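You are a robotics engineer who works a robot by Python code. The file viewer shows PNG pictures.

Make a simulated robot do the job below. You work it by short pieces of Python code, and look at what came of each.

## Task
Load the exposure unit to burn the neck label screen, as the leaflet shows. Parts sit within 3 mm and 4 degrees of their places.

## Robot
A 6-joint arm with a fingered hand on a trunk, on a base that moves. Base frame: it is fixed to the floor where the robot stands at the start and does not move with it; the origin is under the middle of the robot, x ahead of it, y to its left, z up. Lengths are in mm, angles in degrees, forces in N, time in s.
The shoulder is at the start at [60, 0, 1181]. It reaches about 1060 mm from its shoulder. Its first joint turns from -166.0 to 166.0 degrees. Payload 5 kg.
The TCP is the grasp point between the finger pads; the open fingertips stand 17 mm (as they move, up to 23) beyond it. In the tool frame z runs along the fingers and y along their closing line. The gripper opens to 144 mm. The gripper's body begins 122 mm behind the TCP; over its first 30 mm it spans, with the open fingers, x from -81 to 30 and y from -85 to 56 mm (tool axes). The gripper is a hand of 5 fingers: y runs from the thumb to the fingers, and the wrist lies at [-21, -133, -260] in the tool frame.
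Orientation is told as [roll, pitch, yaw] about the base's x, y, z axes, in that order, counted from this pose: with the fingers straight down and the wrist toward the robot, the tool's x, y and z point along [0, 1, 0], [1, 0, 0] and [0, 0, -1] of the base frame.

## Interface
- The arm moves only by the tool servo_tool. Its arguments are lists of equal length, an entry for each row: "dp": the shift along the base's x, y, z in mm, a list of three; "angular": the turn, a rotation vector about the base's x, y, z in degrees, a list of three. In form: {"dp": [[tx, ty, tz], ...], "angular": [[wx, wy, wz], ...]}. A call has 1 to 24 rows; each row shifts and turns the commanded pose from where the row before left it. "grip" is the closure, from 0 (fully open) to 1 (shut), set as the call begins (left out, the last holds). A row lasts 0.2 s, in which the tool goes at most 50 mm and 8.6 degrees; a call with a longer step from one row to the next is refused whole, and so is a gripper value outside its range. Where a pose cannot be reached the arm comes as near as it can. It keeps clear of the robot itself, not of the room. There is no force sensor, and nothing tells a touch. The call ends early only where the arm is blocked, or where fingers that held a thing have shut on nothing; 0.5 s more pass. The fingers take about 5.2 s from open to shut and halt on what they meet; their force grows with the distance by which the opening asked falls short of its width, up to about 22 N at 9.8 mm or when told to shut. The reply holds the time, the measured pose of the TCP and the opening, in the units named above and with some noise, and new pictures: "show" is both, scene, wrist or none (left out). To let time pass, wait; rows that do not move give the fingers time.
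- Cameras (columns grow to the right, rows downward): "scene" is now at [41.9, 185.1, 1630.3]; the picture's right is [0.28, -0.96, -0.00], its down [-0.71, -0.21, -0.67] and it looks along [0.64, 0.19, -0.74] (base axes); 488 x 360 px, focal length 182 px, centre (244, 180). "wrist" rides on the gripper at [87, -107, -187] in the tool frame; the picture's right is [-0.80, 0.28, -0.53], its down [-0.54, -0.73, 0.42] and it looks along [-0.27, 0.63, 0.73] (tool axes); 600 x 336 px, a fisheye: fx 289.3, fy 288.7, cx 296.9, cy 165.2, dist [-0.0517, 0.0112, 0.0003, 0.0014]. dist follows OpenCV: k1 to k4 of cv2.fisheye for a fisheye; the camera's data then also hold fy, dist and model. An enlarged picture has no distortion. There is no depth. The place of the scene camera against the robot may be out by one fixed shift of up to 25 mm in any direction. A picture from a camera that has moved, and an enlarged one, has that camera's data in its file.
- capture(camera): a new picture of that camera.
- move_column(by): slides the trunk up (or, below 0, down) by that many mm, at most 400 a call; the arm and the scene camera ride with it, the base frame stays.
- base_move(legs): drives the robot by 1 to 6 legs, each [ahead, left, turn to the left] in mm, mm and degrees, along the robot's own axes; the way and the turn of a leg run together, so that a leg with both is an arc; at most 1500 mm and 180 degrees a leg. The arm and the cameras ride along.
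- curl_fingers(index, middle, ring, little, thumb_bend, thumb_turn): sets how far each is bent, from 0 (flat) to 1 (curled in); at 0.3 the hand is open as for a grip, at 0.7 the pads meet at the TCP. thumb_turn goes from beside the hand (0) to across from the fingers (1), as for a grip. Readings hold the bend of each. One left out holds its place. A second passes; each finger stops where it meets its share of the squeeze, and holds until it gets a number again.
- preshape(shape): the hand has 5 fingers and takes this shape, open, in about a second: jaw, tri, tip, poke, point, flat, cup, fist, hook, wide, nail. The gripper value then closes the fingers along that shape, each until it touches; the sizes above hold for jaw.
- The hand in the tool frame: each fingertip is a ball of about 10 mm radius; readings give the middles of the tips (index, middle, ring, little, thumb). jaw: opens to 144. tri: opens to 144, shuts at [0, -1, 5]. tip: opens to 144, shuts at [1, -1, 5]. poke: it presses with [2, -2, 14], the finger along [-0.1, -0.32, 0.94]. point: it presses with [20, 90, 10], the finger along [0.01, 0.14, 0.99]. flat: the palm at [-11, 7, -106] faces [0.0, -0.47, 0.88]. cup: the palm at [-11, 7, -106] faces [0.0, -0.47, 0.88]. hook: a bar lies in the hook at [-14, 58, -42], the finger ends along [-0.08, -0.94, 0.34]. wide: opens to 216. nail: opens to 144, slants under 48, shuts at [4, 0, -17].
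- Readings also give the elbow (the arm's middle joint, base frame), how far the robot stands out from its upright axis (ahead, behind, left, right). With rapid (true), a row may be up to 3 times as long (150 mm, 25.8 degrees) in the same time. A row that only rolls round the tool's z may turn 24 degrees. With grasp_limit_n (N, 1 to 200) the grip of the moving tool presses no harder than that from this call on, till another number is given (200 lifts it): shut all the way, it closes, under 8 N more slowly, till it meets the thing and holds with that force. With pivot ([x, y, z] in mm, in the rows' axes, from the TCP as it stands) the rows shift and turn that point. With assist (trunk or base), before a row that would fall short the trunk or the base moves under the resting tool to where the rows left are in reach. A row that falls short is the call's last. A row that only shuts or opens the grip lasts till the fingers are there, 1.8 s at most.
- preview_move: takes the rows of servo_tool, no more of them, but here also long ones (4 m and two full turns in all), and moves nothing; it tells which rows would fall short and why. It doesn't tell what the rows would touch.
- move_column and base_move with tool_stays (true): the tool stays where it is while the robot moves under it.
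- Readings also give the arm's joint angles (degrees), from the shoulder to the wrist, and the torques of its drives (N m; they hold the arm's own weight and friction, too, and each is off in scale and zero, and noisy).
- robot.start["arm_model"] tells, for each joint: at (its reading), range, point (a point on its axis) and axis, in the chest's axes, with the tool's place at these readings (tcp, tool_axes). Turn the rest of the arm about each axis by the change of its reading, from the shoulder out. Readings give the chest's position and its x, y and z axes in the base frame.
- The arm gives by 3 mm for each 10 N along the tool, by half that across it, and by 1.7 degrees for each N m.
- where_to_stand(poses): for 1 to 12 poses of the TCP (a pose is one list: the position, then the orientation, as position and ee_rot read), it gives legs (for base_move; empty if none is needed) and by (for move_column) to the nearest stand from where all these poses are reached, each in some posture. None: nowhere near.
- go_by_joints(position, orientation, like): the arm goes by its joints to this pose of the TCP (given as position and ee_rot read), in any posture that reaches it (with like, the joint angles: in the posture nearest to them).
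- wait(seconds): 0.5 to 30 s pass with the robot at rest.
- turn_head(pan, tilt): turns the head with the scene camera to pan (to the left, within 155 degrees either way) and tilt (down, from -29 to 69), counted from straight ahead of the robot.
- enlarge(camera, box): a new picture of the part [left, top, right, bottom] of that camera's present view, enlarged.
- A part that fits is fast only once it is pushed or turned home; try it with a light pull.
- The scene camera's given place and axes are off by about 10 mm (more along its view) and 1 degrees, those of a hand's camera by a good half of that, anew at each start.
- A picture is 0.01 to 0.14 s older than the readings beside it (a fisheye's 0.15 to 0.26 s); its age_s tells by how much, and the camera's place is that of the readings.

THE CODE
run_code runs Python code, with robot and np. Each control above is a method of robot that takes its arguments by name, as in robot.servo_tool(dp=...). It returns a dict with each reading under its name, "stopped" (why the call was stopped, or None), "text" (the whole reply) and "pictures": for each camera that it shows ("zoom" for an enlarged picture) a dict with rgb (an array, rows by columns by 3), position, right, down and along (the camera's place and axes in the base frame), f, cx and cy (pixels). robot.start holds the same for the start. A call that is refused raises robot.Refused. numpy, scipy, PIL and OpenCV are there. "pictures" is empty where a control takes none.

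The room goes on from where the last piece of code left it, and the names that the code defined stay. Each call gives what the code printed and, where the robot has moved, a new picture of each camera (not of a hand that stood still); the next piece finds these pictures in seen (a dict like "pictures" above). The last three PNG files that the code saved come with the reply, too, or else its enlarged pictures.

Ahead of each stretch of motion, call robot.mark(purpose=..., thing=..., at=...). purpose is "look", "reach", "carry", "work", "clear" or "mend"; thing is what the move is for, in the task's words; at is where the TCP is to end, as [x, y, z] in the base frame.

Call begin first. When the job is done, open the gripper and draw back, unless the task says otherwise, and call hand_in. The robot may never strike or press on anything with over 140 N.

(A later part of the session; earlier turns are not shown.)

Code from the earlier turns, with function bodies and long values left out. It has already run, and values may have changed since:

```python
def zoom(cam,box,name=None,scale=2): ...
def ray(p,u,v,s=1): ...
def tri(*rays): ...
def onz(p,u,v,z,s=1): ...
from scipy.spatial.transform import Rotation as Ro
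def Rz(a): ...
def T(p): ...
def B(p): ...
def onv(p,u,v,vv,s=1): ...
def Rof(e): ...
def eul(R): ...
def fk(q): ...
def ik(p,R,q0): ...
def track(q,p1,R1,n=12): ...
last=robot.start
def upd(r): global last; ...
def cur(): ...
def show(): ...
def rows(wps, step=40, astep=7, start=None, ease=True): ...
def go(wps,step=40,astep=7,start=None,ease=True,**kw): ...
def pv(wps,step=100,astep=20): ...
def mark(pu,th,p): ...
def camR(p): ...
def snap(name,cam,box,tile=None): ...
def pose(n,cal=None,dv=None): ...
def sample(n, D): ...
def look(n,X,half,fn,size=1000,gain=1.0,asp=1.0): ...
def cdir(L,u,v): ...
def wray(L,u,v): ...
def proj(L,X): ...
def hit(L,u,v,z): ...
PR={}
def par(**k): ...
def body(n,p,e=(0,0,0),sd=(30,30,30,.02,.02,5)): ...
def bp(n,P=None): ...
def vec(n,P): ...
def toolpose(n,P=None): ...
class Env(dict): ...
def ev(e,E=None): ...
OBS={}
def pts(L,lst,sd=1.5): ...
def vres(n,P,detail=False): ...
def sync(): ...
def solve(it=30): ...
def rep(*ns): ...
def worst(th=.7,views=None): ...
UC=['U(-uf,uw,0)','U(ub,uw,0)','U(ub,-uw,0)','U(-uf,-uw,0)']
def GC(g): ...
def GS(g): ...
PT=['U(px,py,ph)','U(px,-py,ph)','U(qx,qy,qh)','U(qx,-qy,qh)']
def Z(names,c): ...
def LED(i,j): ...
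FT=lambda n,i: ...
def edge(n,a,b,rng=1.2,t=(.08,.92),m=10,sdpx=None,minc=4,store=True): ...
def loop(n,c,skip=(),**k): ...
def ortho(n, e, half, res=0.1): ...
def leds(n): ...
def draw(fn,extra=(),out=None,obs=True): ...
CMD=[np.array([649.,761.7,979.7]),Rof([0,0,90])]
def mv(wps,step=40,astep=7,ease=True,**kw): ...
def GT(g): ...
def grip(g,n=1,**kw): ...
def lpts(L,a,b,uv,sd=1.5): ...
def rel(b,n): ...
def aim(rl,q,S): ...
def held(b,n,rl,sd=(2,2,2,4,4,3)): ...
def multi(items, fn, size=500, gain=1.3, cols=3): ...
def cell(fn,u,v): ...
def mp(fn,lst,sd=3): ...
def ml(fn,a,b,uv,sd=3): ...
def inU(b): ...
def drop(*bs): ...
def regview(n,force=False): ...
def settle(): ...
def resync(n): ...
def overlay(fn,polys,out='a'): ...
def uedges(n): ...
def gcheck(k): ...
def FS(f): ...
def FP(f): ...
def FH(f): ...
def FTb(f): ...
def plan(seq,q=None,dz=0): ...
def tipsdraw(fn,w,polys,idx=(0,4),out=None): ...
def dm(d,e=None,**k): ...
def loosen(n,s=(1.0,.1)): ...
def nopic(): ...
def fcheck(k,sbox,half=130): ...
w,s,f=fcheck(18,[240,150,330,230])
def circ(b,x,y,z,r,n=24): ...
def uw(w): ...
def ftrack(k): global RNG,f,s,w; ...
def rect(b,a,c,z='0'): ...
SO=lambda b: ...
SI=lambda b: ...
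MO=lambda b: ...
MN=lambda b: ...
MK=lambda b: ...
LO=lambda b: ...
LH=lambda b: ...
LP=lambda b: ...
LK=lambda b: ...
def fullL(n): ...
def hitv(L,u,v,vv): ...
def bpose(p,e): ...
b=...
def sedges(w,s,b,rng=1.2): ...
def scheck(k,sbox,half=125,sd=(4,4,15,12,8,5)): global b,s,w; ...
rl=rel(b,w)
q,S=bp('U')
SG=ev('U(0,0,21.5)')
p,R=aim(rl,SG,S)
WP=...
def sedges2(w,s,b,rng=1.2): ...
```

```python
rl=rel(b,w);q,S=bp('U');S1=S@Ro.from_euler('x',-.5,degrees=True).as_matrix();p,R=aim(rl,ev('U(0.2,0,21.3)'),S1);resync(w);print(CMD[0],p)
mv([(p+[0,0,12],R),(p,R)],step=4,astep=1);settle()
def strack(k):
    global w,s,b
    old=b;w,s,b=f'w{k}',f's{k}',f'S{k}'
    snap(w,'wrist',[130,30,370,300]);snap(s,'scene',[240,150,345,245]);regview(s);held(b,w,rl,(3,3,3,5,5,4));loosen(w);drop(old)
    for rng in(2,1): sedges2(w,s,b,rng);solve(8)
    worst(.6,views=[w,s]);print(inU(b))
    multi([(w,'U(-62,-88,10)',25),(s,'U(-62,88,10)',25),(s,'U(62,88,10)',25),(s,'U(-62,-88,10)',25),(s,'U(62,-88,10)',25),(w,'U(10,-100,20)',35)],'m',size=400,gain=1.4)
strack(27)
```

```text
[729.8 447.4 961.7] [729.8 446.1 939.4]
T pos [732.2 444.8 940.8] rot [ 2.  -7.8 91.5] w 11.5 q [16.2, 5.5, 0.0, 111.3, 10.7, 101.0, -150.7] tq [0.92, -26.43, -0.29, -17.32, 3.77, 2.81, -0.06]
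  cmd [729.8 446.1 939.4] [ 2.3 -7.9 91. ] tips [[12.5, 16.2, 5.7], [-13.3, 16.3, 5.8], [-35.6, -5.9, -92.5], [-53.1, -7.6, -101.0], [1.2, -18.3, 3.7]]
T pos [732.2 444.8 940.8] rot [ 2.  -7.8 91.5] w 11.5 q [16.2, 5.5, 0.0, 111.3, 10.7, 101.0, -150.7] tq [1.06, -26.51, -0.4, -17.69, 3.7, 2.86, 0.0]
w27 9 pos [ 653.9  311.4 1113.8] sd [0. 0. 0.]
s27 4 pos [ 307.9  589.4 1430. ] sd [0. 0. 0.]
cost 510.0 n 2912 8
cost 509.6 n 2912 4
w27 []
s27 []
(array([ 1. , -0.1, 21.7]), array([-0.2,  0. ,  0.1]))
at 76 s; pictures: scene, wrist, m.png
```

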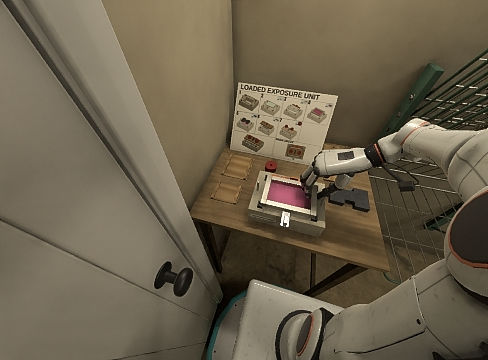

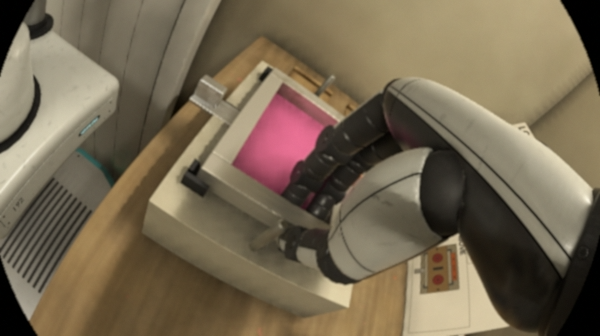

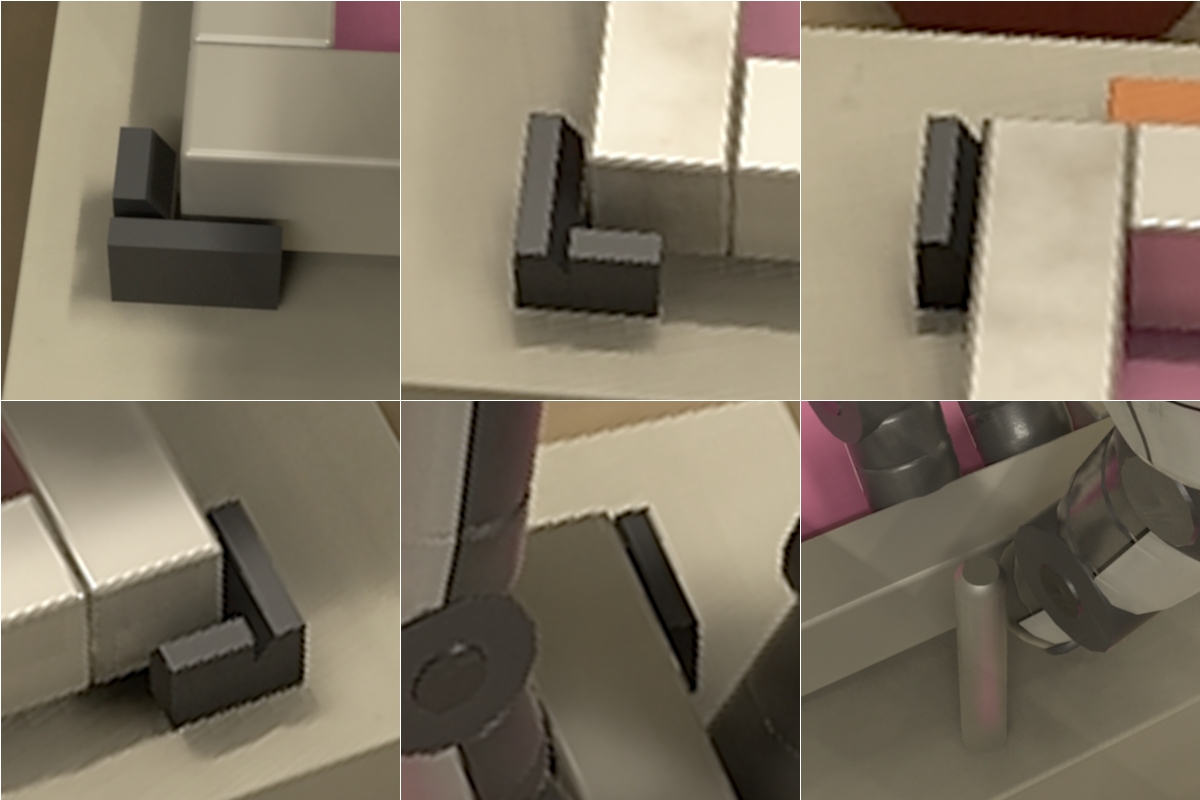

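```python
mark('clear','screen',[745,430,1020])
resync(w);grip(0.79)
mv([(CMD[0]+[1,0,35],None),([745,430,1020],[0,-3,80])],step=22)
PG=ev('M(1,0,-5.5+5)');Rg=Rof([0,0,PR['M_5']]);print(PG);mark('reach','foam',PG)
r=upd(robot.preshape(shape='tip'))
mv([([800,340,1000],[0,0,20]),(PG+[0,3,70],Rg),(PG+[0,0,22],Rg)],step=36,astep=8,grip=0.55);settle();print(last['fingertips'])
snap('w28','wrist',[130,60,420,336]);snap('s28','scene',[300,140,400,225]);regview('w28');regview('s28');loosen('w28')
look('w28',[824,300,870],115,'wt',gain=1.6);look('s28',[824,293,880],115,'st',gain=1.5)
for fn in('wt','st'): tipsdraw(fn,'w28',[MO('M'),MN('M')])
q,S=bp('M');print([S.T@(ev(FT('w28',i))-q) for i in(0,4)])
```

```text
T pos [732.7 447.2 941.3] rot [ 1.9 -8.  91.4] w 29.2 q [16.2, 5.5, 0.0, 111.1, 10.7, 101.3, -150.7] tq [0.59, -24.96, -0.11, -15.23, 2.27, 2.48, 0.09]
  tips [[12.8, 25.4, 6.3], [-12.9, 25.0, 5.8], [-35.1, -10.3, -78.0], [-51.8, -12.1, -89.4], [0.6, -26.3, 5.0]] [0.61, 0.61, 0.95, 0.96, 0.62, 1.0]
T pos [ 744.9  429.3 1018.7] rot [-0.3 -3.2 79.9] w 27.7 q [17.0, -2.5, 0.0, 106.8, 9.4, 100.1, -135.2] tq [0.81, -22.06, -0.13, -18.35, 3.04, 2.03, 0.08]
  cmd [ 745.  430. 1020.] [ 0. -3. 80.] tips [[12.8, 25.4, 6.3], [-13.1, 25.4, 6.4], [-35.1, -10.3, -78.0], [-51.8, -12.1, -89.4], [0.6, -26.3, 5.0]]
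[825.  292.7 870. ]
T pos [825.1 291.1 890.8] rot [-0.3 -0.1 -1.9] w 63.5 q [19.7, -3.7, 0.0, 125.7, 18.8, 28.1, -45.3] tq [0.18, -23.7, 0.06, -19.48, 0.75, -2.32, 0.1]
  cmd [825.  292.7 892. ] [ 0.   0.  -1.7] tips [[0.0, 42.7, 5.8], [-12.3, -5.2, -67.0], [-34.6, -10.1, -79.3], [-51.8, -12.1, -89.4], [0.3, -43.9, 3.7]]
T pos [825.5 291.  890.8] rot [-0.3 -0.1 -1.9] w 63.5 q [19.6, -3.6, 0.0, 125.7, 18.7, 28.1, -45.2] tq [0.63, -23.97, -0.12, -19.69, 0.85, -2.1, 0.13]
[[0.0, 42.7, 5.8], [-12.3, -5.2, -67.0], [-34.6, -10.1, -79.3], [-51.8, -12.1, -89.4], [0.3, -43.9, 3.7]]
w28 9 pos [ 719.6  383.8 1078. ] sd [0. 0. 0.]
s28 4 pos [ 308.   589.2 1430.1] sd [0. 0. 0.]
[array([43.5, -1.2, 14.8]), array([-43.1,  -0.6,  16.7])]
at 85 s; pictures: scene, wrist, wt.png, st.png
```

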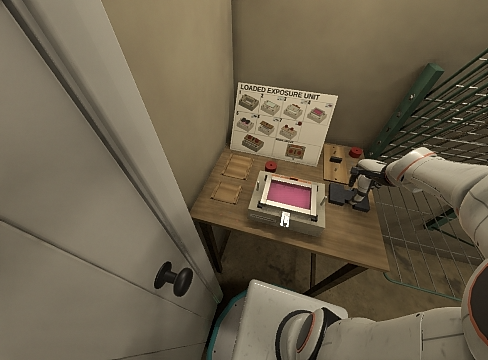

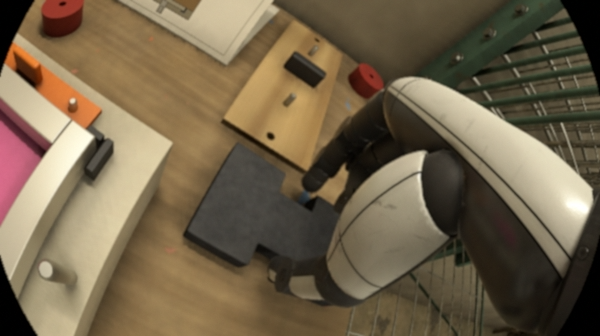

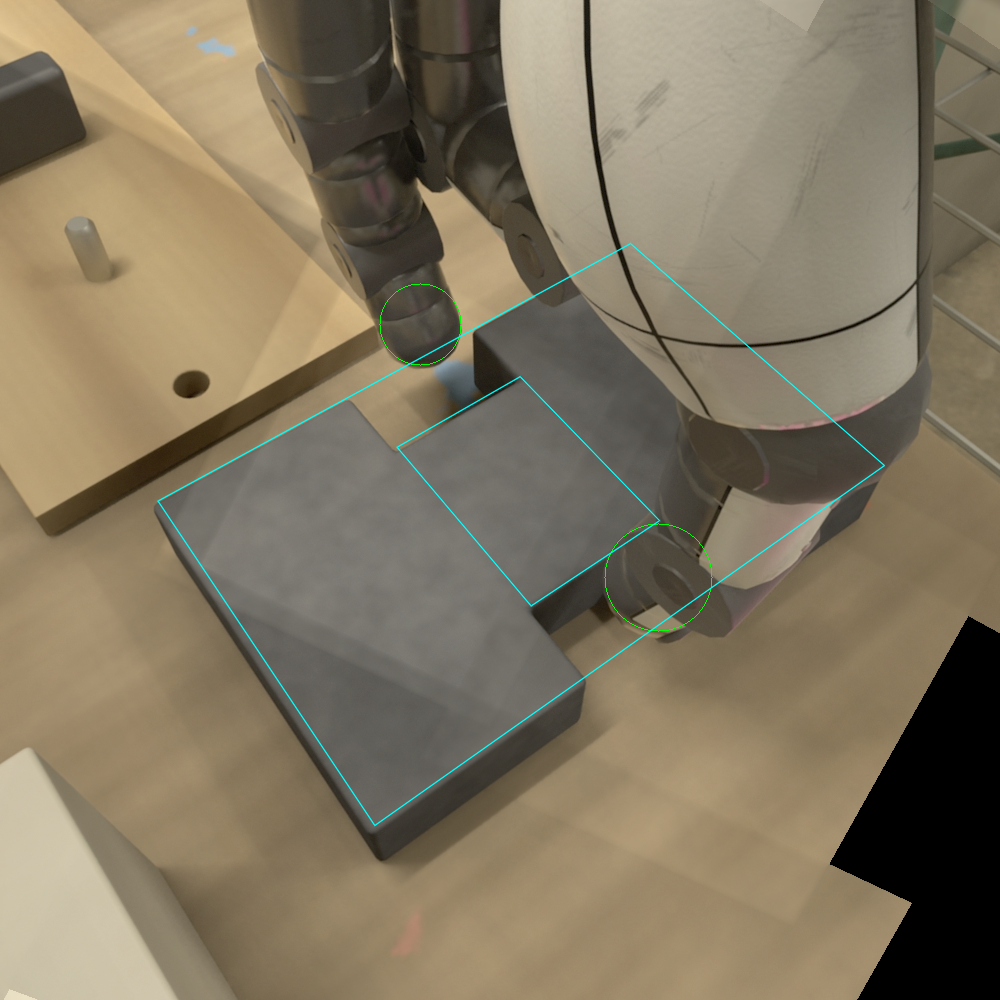

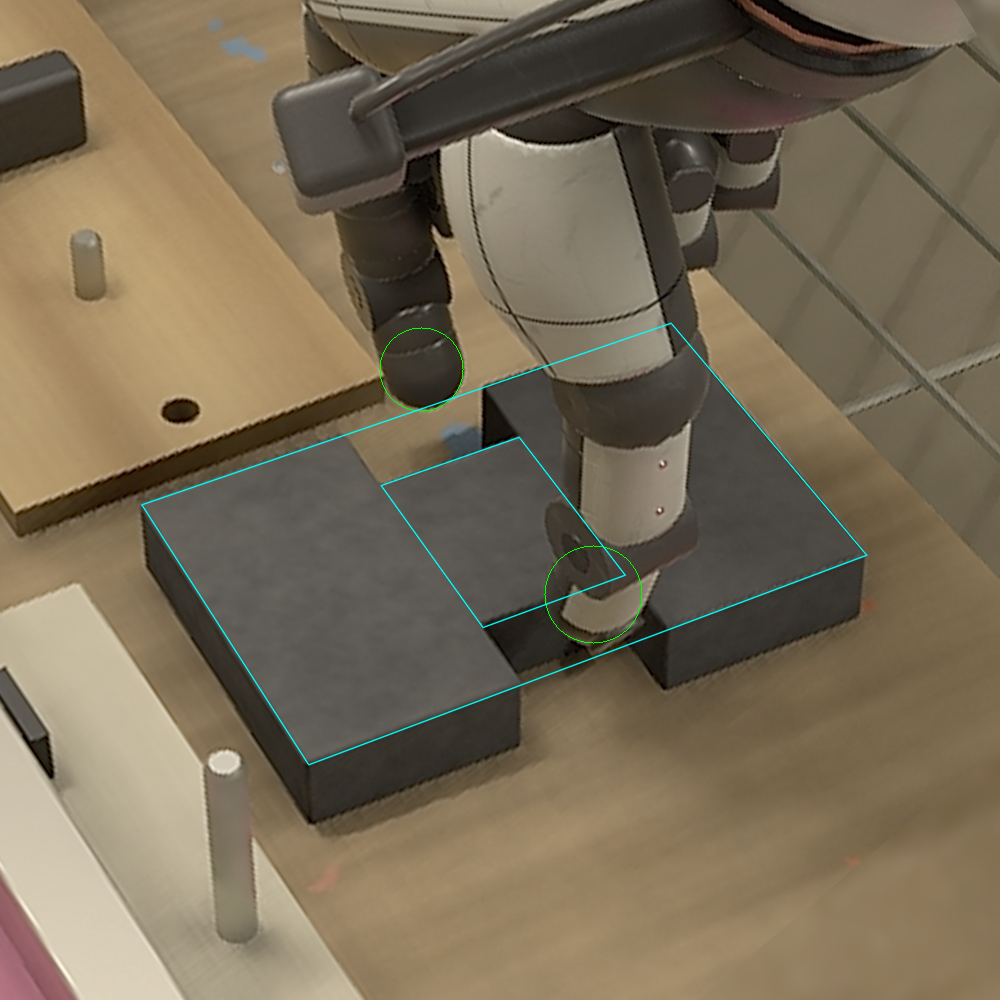

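```python
snap('w28','wrist',[0,0,560,336]);snap('s28','scene',[300,50,488,225])
par(mh=(20,1))
pts('wt',Z(MO('M'),[(375,826),(153,504)])+Z(MN('M'),[(531,607),(396,450),(521,375)])+Z(MK('M'),[(586,681),(350,399),(473,329)])+[('M(-ma,mb,-mh)',381,863),(UC[2],29,747),(LH('L')[0],191,384),(LP('L')[0],79,221),(LO('L')[0],36,518),('L(-la,lb,tz-L_2)',51,537)],2)
solve(8);rep('M','mh','ma','mb');q,S=bp('M');tp=[S.T@(ev(FT('w28',i))-q) for i in(0,4)];print(tp)
d=-(tp[0]+tp[1])/2+[-0.5,0,-5.5];print(d)
dm(S@d,step=8);grip(1.0,grasp_limit_n=9);settle();print(last['fingertips'])
snap('w29','wrist',[150,100,350,300]);regview('w29');rl=rel('M','w29');print([S.T@(ev(FT('w29',i))-q) for i in(0,4)])
look('w29',[824,300,870],90,'wt',gain=1.6,size=700);tipsdraw('wt','w29',[MO('M'),MN('M')])
```

```text
w28 24 pos [ 719.6  383.8 1078. ] sd [0. 0. 0.]
s28 12 pos [ 308.   589.2 1430.1] sd [0. 0. 0.]
cost 532.2 n 2954 8

M [824.16, 292.77, 870.34, -0.0, -0.0, -1.74] sd [0.64, 0.5, 0.83, 0.02, 0.02, 0.12] mh=20.4±0.9 ma=46.0±0.2 mb=70.8±0.2 
[array([43.7, -1.4, 14.7]), array([-42.9,  -0.9,  16.6])]
[ -0.9   1.2 -21.2]
T pos [824.  292.8 869.8] rot [-0.3 -0.1 -1.9] w 63.5 q [19.6, -2.1, 0.0, 127.4, 23.2, 24.7, -48.2] tq [0.34, -24.88, -0.44, -18.76, 0.83, -2.08, 0.09]
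  cmd [824.1 293.9 870.8] [ 0.   0.  -1.7] tips [[0.0, 42.7, 5.8], [-12.3, -5.2, -67.0], [-34.6, -10.1, -79.3], [-51.8, -12.1, -89.4], [0.3, -43.9, 3.7]]
T pos [824.1 292.9 869.9] rot [-0.3 -0.1 -1.9] w 47.1 q [19.6, -2.1, 0.0, 127.4, 23.2, 24.7, -48.2] tq [0.83, -24.34, -0.14, -19.05, 0.82, -2.04, 0.05]
  tips [[-0.5, 34.2, 6.2], [-11.7, -6.0, -74.8], [-35.2, -10.0, -86.7], [-50.4, -9.9, -94.1], [0.4, -35.5, 4.1]] [0.56, 0.97, 0.99, 1.0, 0.57, 1.0]
T pos [824.1 292.8 870. ] rot [-0.3 -0.1 -1.9] w 47.2 q [19.6, -2.1, 0.0, 127.4, 23.2, 24.7, -48.2] tq [0.79, -24.4, 0.0, -19.47, 0.83, -1.99, 0.02]
[[-0.5, 34.2, 6.2], [-12.6, -5.9, -81.1], [-36.3, -8.4, -90.8], [-51.8, -8.0, -98.7], [0.4, -35.5, 4.1]]
w29 9 pos [ 717.6  385.  1057.5] sd [0. 0. 0.]
[array([32.9, -0.3, -6.3]), array([-36.8,   0.9,  -4.2])]
at 88 s; pictures: scene, wrist, wt.png
```

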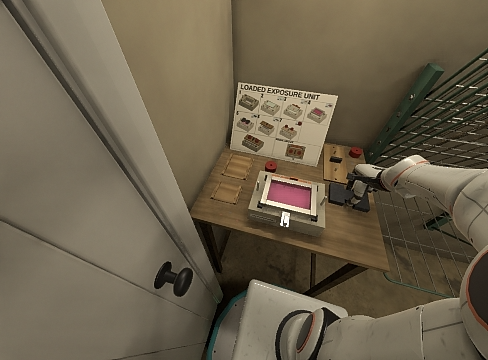

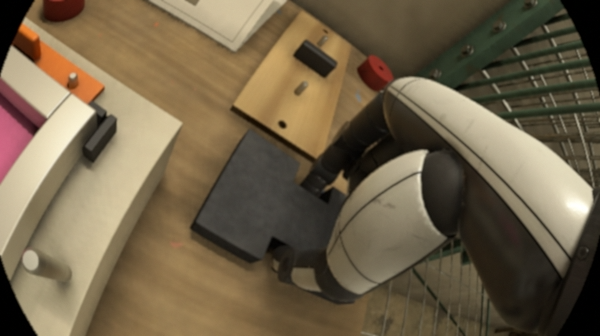

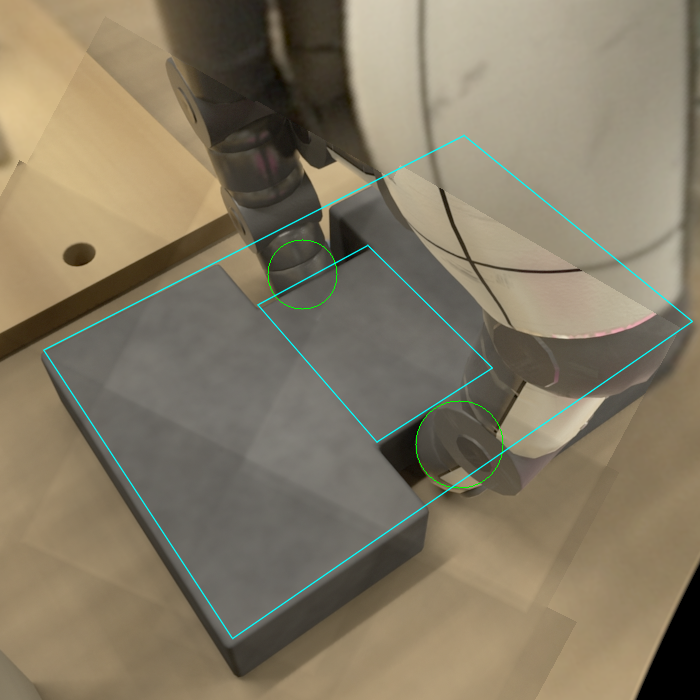

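```python
SB=b;q,S=bp(SB);p,R=aim(rl,q+[0,0,20+7],S);print(p,eul(R));resync('w29')
WP=[(CMD[0]+[0,0,30],None),([822,300,990],None),([815,340,1012],None),([760,480,1012],R),([p[0],p[1],1000],R),(p,R)]
dp,an=rows(WP,28,7);t=robot.preview_move(dp=dp,angular=an)['text'];print(len(dp),t)
if t.startswith('every row'):
    mark('carry','foam',p-[0,0,15])
    mv(WP,step=28);settle()
    def mcheck(k):
        global w,s,b
        w,s,b=f'w{k}',f's{k}',f'M{k}'
        snap(w,'wrist',[90,60,370,336]);snap(s,'scene',[235,150,345,245]);regview(s);held(b,w,rl,(3,3,3,8,8,5));loosen(w)
        look(w,ev(b+'(0,30,-10)'),125,'wt',gain=1.4);look(s,ev(b+'(0,0,-10)'),135,'st',gain=1.4)
    mcheck(30)
```

```text
[706.9 526.5 968.5] [-0.5 -0.   0.5]
16 every row is in reach
fingertips at the last pose, as now bent (base frame): [[884.0, 212.0, 963.0], [843.0, 215.0, 1050.0], [831.0, 194.0, 1060.0], [826.0, 179.0, 1068.0], [820.0, 237.0, 965.0]]
T pos [710.  526.3 967.9] rot [-0.4 -0.1  0.8] w 46.9 q [-21.8, -28.8, 0.0, 135.6, -32.5, 46.4, 21.0] tq [0.79, -11.46, 0.21, -21.55, -0.91, -2.79, 0.08]
  cmd [706.9 526.5 968.5] [-0.5 -0.   0.5] tips [[-0.5, 34.2, 6.2], [-12.0, -3.2, -83.1], [-35.1, -5.7, -93.3], [-51.9, -8.0, -99.7], [0.4, -35.5, 4.1]]
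T pos [709.9 526.4 968. ] rot [-0.4 -0.1  0.8] w 46.9 q [-21.8, -28.8, 0.0, 135.6, -32.5, 46.4, 21.0] tq [0.68, -10.98, -0.24, -21.1, -0.89, -2.83, 0.08]
w30 9 pos [ 599.9  613.7 1154.5] sd [0. 0. 0.]
s30 4 pos [ 307.2  589.8 1430. ] sd [0. 0. 0.]
at 92 s; pictures: scene, wrist, wt.png, st.png
```

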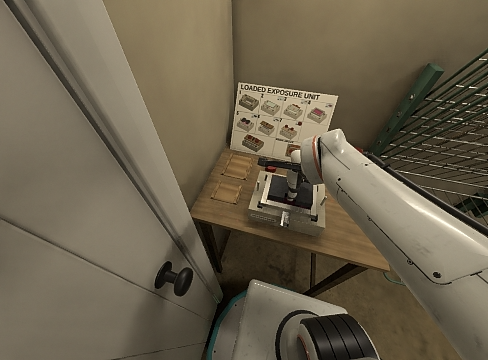

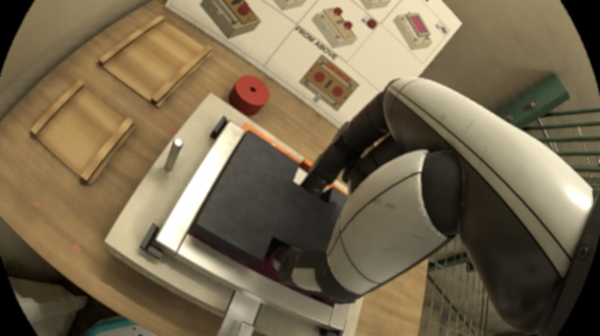

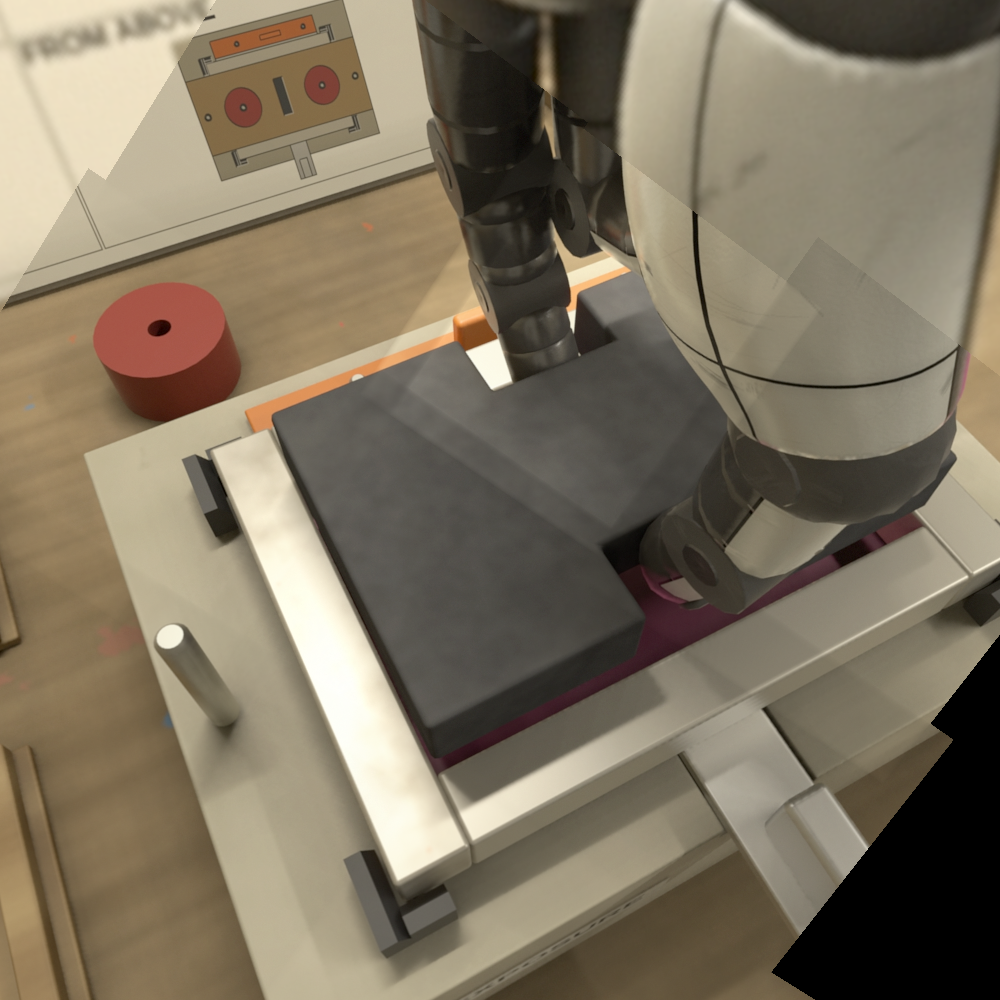

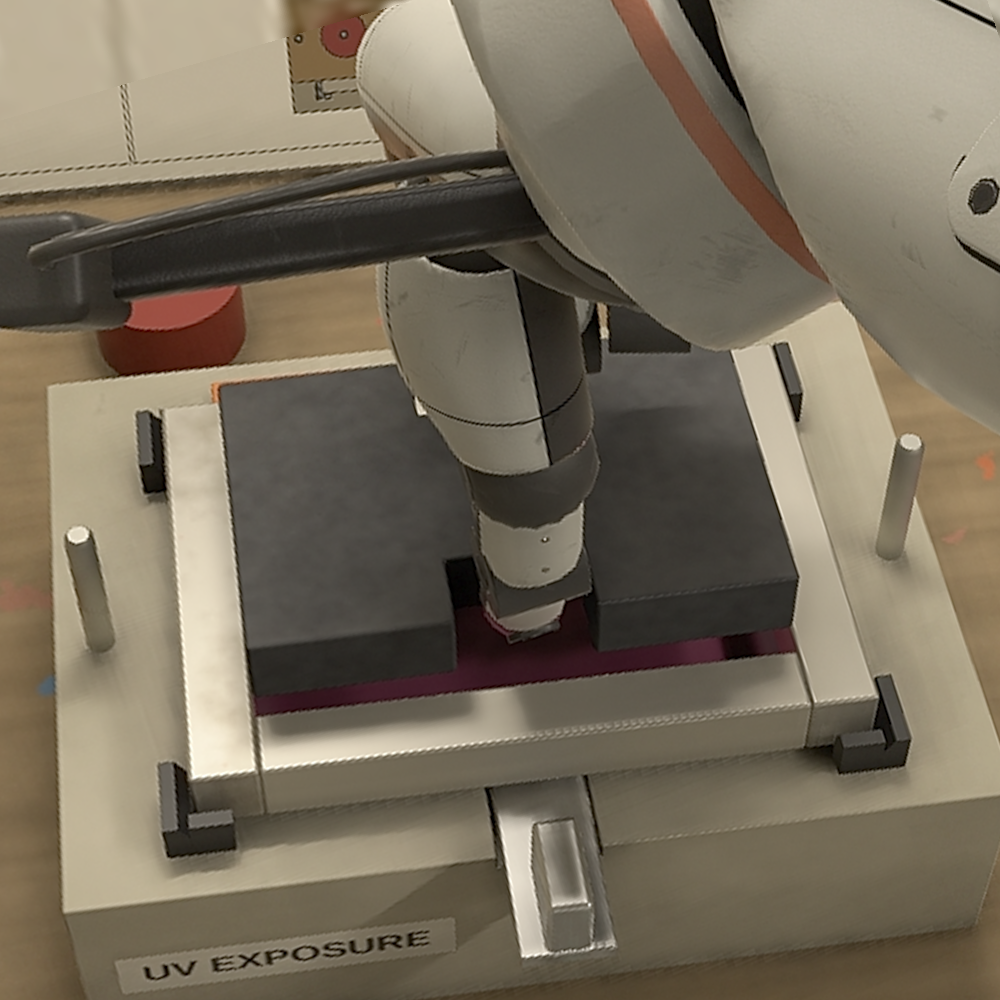

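```python
q,S=bp(SB);body('SS',q,(0,0,PR[SB+'_5']),(2,2,1,.05,.05,1));drop(SB);SB='SS'
pts('wt',Z(MO(b),[(427,727),(270,415)])+Z(MN(b),[(603,548),(494,391),(614,341)])+Z(MK(b),[(645,619),(456,341),(576,295)])+[(b+'(-ma,mb,-mh)',432,758),(UC[1],83,455),(PT[0],171,637),('W(w1x,w1y,wh)',159,328),('W(r2x,r2y,tz)',367,227)]+Z(SO(SB),[(396,887),(210,451)])+Z(SI(SB),[(438,773),None,None,(924,526)]),2)
pts('st',Z(MO(b),[(246,650),(217,384),(731,349),(799,578)])+Z(MN(b),[(444,561)])+Z(MK(b),[(453,622),None,None,(596,604)])+[(b+'(-ma,mb,-mh)',253,697),(b+'(-ma,-mb,-mh)',792,627),(b+'(-ma,mn,-mh)',456,670),(b+'(-ma,-mn,-mh)',595,652),(PT[0],78,535),(PT[1],910,441)]+Z(SO(SB),[(189,779),(162,408),None,(875,699)])+Z(SI(SB),[(255,716),None,None,(798,653)]),2)
def medges(w,s,b,rng=1.2):
    o=MO(b);i=SI(SB);so=SO(SB)
    return [edge(w,o[1],o[2],t=(.03,.34),rng=rng),edge(s,o[1],o[2],t=(.15,.3),rng=rng),edge(s,o[2],o[3],rng=rng),edge(w,i[3],i[0],rng=rng),edge(s,i[3],i[0]),edge(s,so[0],so[1],t=(.1,.7)),edge(s,so[2],so[3],t=(.3,.9)),
      edge(w,UC[0],UC[1],rng=rng),edge(w,UC[1],UC[2],t=(.02,.3),rng=rng),edge(s,UC[0],UC[1]),edge(s,UC[3],UC[0],t=(.6,.98)),edge(s,UC[0],UC[3],t=(.6,.98))]
def inB(b,a):
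    q,S=bp(a);p,R=bp(b);return S.T@(p-q),Ro.from_matrix(S.T@R).as_euler('xyz',degrees=True)
solve(10);print(medges(w,s,b));solve(8);worst(.7,views=[w,s]);print(inU(SB),inB(b,SB));rep('ma','mb','mh','sa','sb','sr');print([bp(b)[1].T@(ev(FT(w,i))-bp(b)[0]) for i in(0,4)]);nopic()
```

```text
cost 535.1 n 2959 7
[10, 10, 10, 10, 10, 10, 10, 10, 10, 10, 10, 10]
cost 548.2 n 3079 6
w30 [('M30(-(mw),mn,0)', 1.0), ('W(r2x,r2y,tz)', 0.9), ('SS(-(sa),sb,0)', 0.8), ('SS(-(sa-sr),sb-sr,0)', 0.9)]
s30 [('M30(ma,-(mb),0)', 7.3), ('SS(-(sa),-(sb),0)', 0.8)]
(array([ 1.5, -0.4, 20.5]), array([0., 0., 0.])) (array([ 0.2,  1. , 28.5]), array([-0.5,  0.2,  0.4]))
ma=46.1±0.2 mb=71.0±0.1 mh=20.5±0.4 sa=64.6±0.1 sb=89.4±0.1 sr=17.2±0.1 
[array([34.1, -1.4, -7.7]), array([-35.6,  -0.2,  -5.9])]
at 92 s; pictures: n.png
```

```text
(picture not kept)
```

```python
OBS[s].pop(MO(b)[2]);rl=rel(b,w);q,S=bp(SB);p,R=aim(rl,q+[0,0,22],S);resync(w)
mv([(p,R)],step=3,astep=1);settle()
def mtrack(k):
    global w,s,b
    old=b;w,s,b=f'w{k}',f's{k}',f'M{k}'
    snap(w,'wrist',[90,60,370,336]);snap(s,'scene',[235,150,345,245]);regview(s);held(b,w,rl,(1,1,1,2,2,2));loosen(w)
    for rng in(2.5,1): medges(w,s,b,rng);solve(8)
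    worst(.6,views=[w,s]);print(inB(b,SB))
    multi([(w,'SS(-46,71,3)',22),(w,'SS(46,71,3)',22),(w,'SS(-40,0,10)',30),(s,'SS(-46,71,3)',22),(s,'SS(-46,-71,3)',22),(s,'SS(30,-71,3)',30)],'m',size=400,gain=1.6)
    overlay('m',[MO(b),rect(b,'ma','mb','-mh')],'m')
mtrack(31)
```

```text
T pos [709.3 524.7 963. ] rot [ 0.2 -0.4  0.1] w 46.9 q [-21.6, -29.0, 0.0, 136.7, -32.4, 45.0, 22.3] tq [0.02, -11.28, -0.42, -20.66, -1.11, -2.97, 0.12]
  cmd [708.4 525.  961. ] [ 0.1 -0.2  0.3] tips [[-0.5, 34.2, 6.2], [-12.0, -3.2, -83.1], [-35.1, -5.7, -93.3], [-51.9, -8.0, -99.7], [0.4, -35.5, 4.1]]
T pos [709.1 524.9 962.9] rot [ 0.2 -0.4  0.1] w 46.9 q [-21.6, -29.0, 0.0, 136.7, -32.4, 45.0, 22.4] tq [0.83, -10.75, -0.42, -21.22, -0.94, -2.75, 0.04]
w31 9 pos [ 597.7  612.5 1149.1] sd [0. 0. 0.]
s31 4 pos [ 307.2  589.8 1430. ] sd [0. 0. 0.]
cost 548.9 n 3195 6
cost 538.1 n 3194 4
w31 []
s31 []
(array([-0.5,  0.7, 23.7]), array([ 0.1, -0.6,  0.1]))
at 94 s; pictures: scene, wrist, m.png
```

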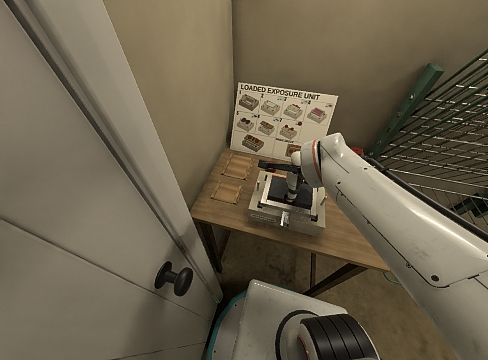

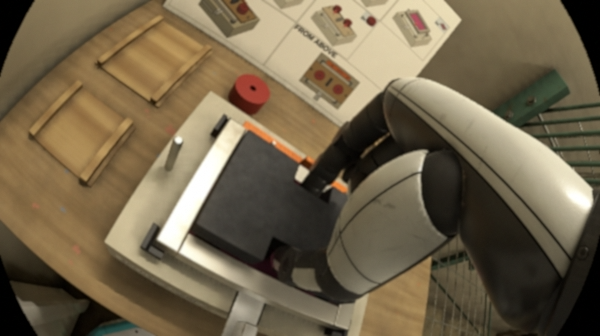

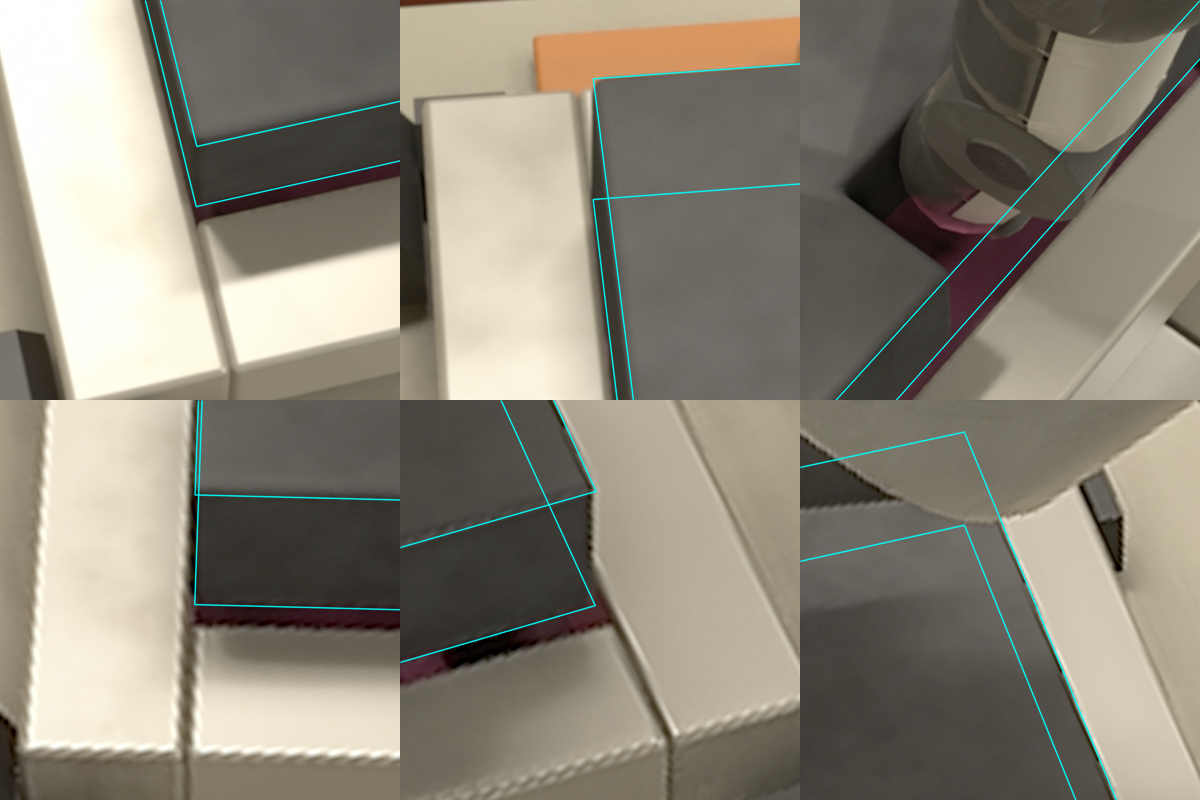

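```python
rl=rel(b,w);dm([0.5,-0.7,-9.5],step=3);settle();drop('M31');mtrack(32)
```

```text
T pos [708.5 525.7 952.2] rot [ 0.3 -0.4  0.4] w 46.8 q [-21.3, -28.6, 0.0, 137.8, -32.2, 43.1, 23.3] tq [1.07, -10.96, -0.16, -20.96, -0.86, -2.92, -0.06]
  cmd [708.9 524.3 951.5] [ 0.1 -0.2  0.3] tips [[-0.5, 34.2, 6.2], [-12.0, -3.2, -83.1], [-35.1, -5.7, -93.3], [-51.9, -8.0, -99.7], [0.4, -35.5, 4.1]]
T pos [708.4 525.6 952.5] rot [ 0.3 -0.4  0.4] w 46.8 q [-21.3, -28.6, 0.0, 137.8, -32.2, 43.1, 23.3] tq [0.53, -10.94, -0.21, -20.83, -0.99, -2.8, 0.1]
w32 9 pos [ 597.6  612.  1139.7] sd [0. 0. 0.]
s32 4 pos [ 307.1  589.8 1430. ] sd [0. 0. 0.]
cost 563.3 n 3264 8
cost 568.9 n 3278 6
w32 []
s32 []
(array([-0.8, -0.2, 14.9]), array([ 5.5, -0.2, -0.7]))
at 96 s; pictures: scene, wrist, m.png
```

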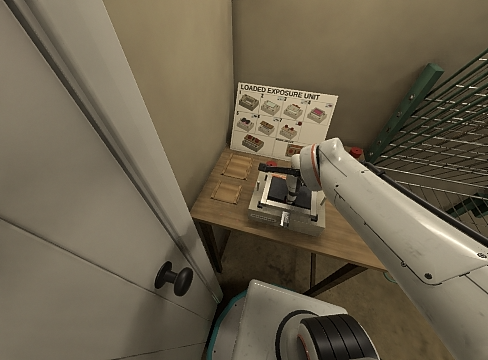

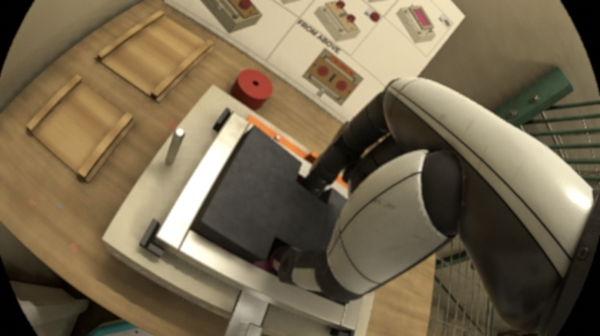

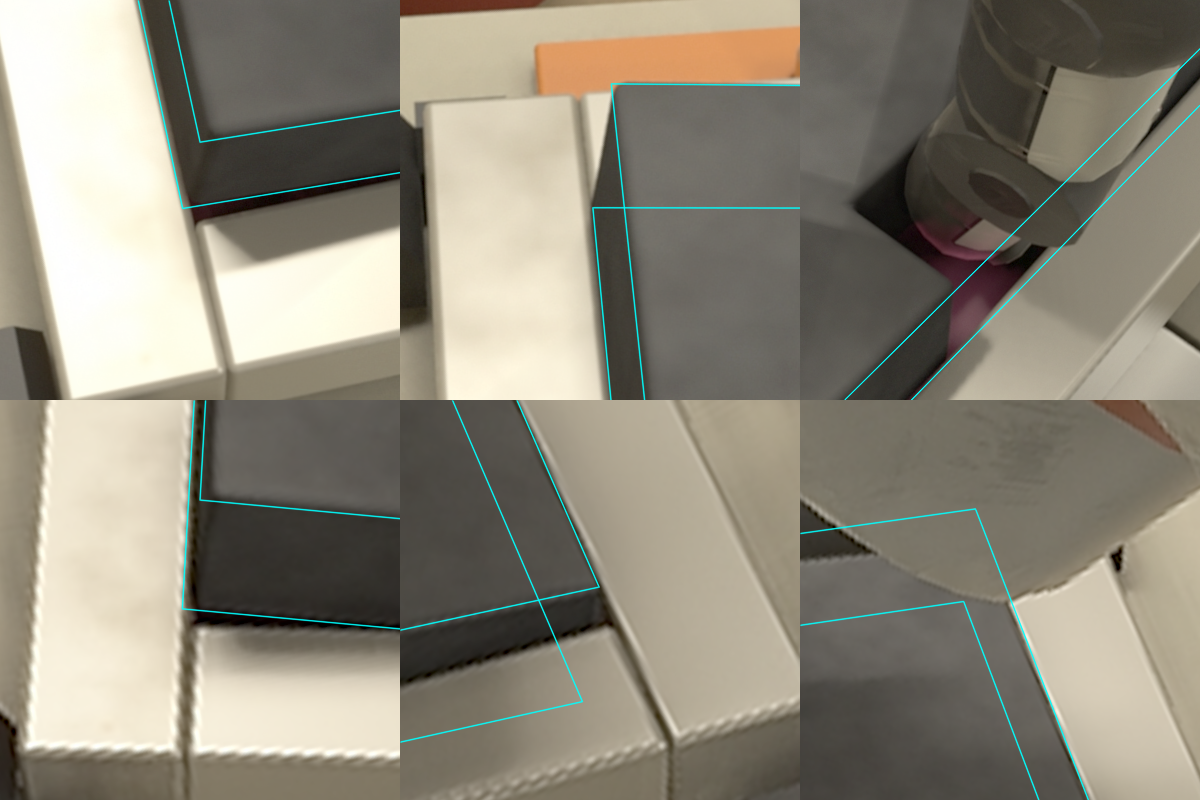

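```python
mark('mend','foam',CMD[0]+[0.5,-2,0])
rl=rel(b,w);R1=Ro.from_euler('x',-5,degrees=True).as_matrix()@CMD[1]
mv([(CMD[0]+[0.5,-2.2,0],None),(CMD[0]+[0.7,-1.6,0],R1)],step=1.5,astep=2);settle();drop('M32');mtrack(33)
```

```text
T pos [708.2 525.3 952.3] rot [-5.  -0.4  0.5] w 46.8 q [-25.7, -26.8, 0.0, 136.5, -41.9, 47.8, 28.8] tq [1.58, -10.93, -0.07, -20.99, -1.59, -2.34, 0.06]
  cmd [709.6 522.7 951.5] [-4.9 -0.2  0.3] tips [[-0.6, 34.2, 5.6], [-12.0, -3.2, -83.1], [-35.1, -5.7, -93.3], [-51.9, -8.0, -99.7], [0.4, -35.5, 4.1]]
T pos [708.3 525.3 952.4] rot [-5.  -0.3  0.5] w 46.8 q [-25.6, -26.8, 0.0, 136.5, -41.7, 47.8, 28.6] tq [1.34, -12.06, -0.32, -20.83, -1.58, -2.34, -0.02]
w33 9 pos [ 599.1  628.1 1132. ] sd [0. 0. 0.]
s33 4 pos [ 307.3  590.  1430. ] sd [0. 0. 0.]
cost 572.9 n 3372 8
cost 583.5 n 3373 5
w33 []
s33 []
(array([-1.8,  0.2, 15.4]), array([-1.3,  0.3,  0.4]))
at 98 s; pictures: scene, wrist, m.png
```

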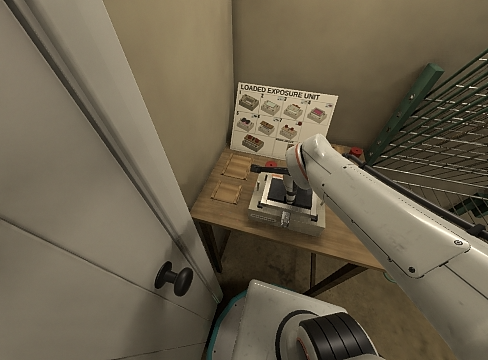

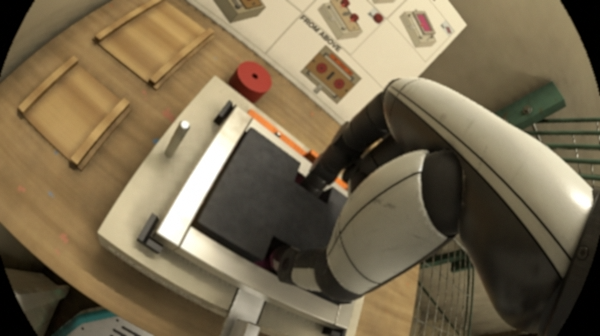

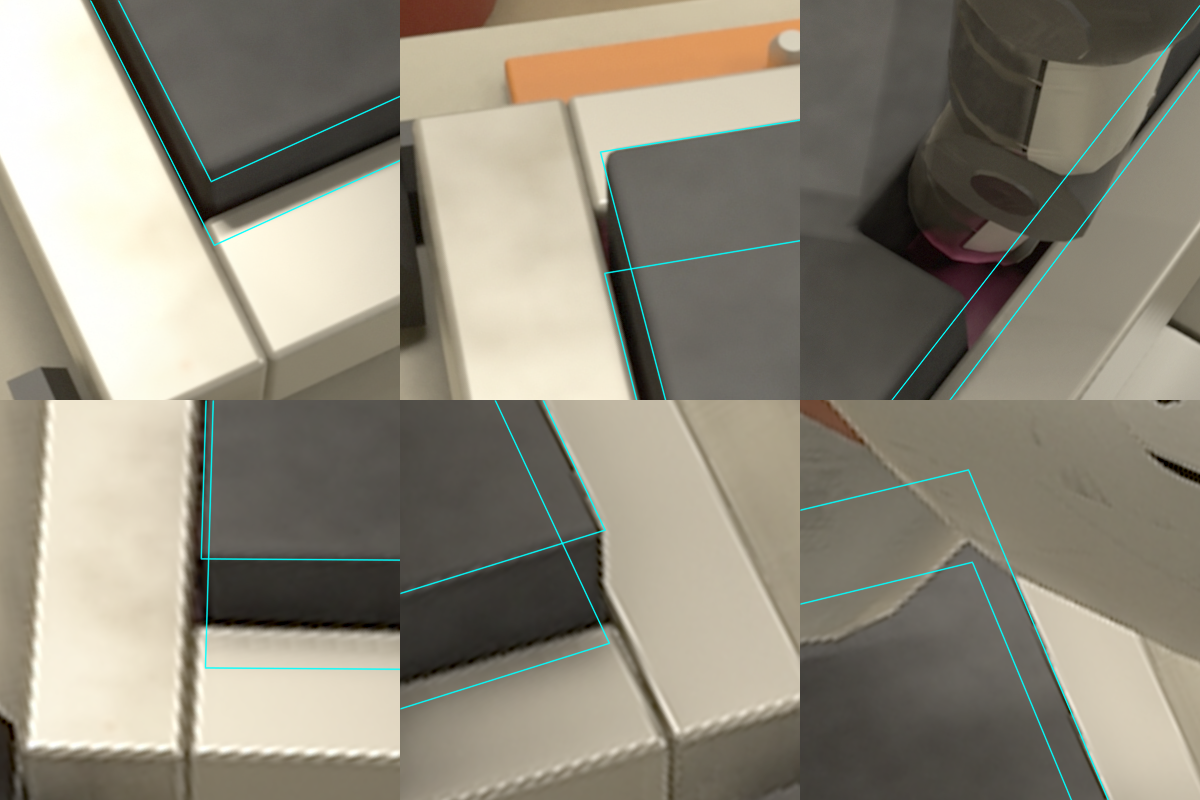

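```python
mark('carry','foam',CMD[0]+[1.2,0,-2])
dm([1.2,0,-2]);mark('clear','foam',[730,500,1030]);grip(0.61);settle()
snap('w34','wrist',[90,60,370,336]);snap('s34','scene',[235,150,345,245]);regview('w34');regview('s34')
multi([('w34','SS(0,10,0)',110),('s34','SS(0,0,0)',115)],'a',size=650,gain=1.5,cols=2)
multi([('w28','L(0,0,5)',120),('s28','L(0,0,5)',120),('w28',[1105,230,865],70),('s28',[1105,230,865],70)],'m',size=700,gain=1.3,cols=2)
```

```text
T pos [708.3 524.7 950.8] rot [-4.9 -0.2  0.4] w 46.8 q [-25.4, -26.6, 0.0, 136.5, -41.6, 47.4, 28.7] tq [2.99, -11.97, -0.04, -20.18, -2.34, -2.43, -0.08]
  cmd [710.8 522.7 949.5] [-4.9 -0.2  0.3] tips [[1.4, 33.2, 5.1], [-12.0, -3.2, -83.1], [-35.1, -5.7, -93.3], [-51.9, -8.0, -99.7], [0.4, -35.5, 4.1]]
T pos [709.4 524.  950.4] rot [-4.9 -0.1  0.4] w 55.2 q [-25.4, -26.4, 0.0, 136.4, -41.6, 47.5, 28.7] tq [1.15, -11.77, -0.36, -21.31, -1.48, -2.78, 0.03]
  tips [[1.5, 35.4, 4.8], [-12.0, -3.2, -83.1], [-35.1, -5.7, -93.3], [-51.9, -8.0, -99.7], [1.4, -37.7, 3.2]] [0.56, 1.0, 1.0, 1.0, 0.54, 1.0]
T pos [708.8 524.2 952. ] rot [-4.9 -0.3  0.3] w 57.4 q [-25.4, -26.6, 0.0, 136.4, -41.7, 47.5, 28.8] tq [0.39, -9.92, 0.12, -18.41, -1.23, -2.58, 0.11]
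w34 9 pos [ 598.6  627.4 1130.7] sd [0. 0. 0.]
s34 4 pos [ 306.8  589.8 1430.1] sd [0. 0. 0.]
at 100 s; pictures: scene, wrist, a.png, m.png
```

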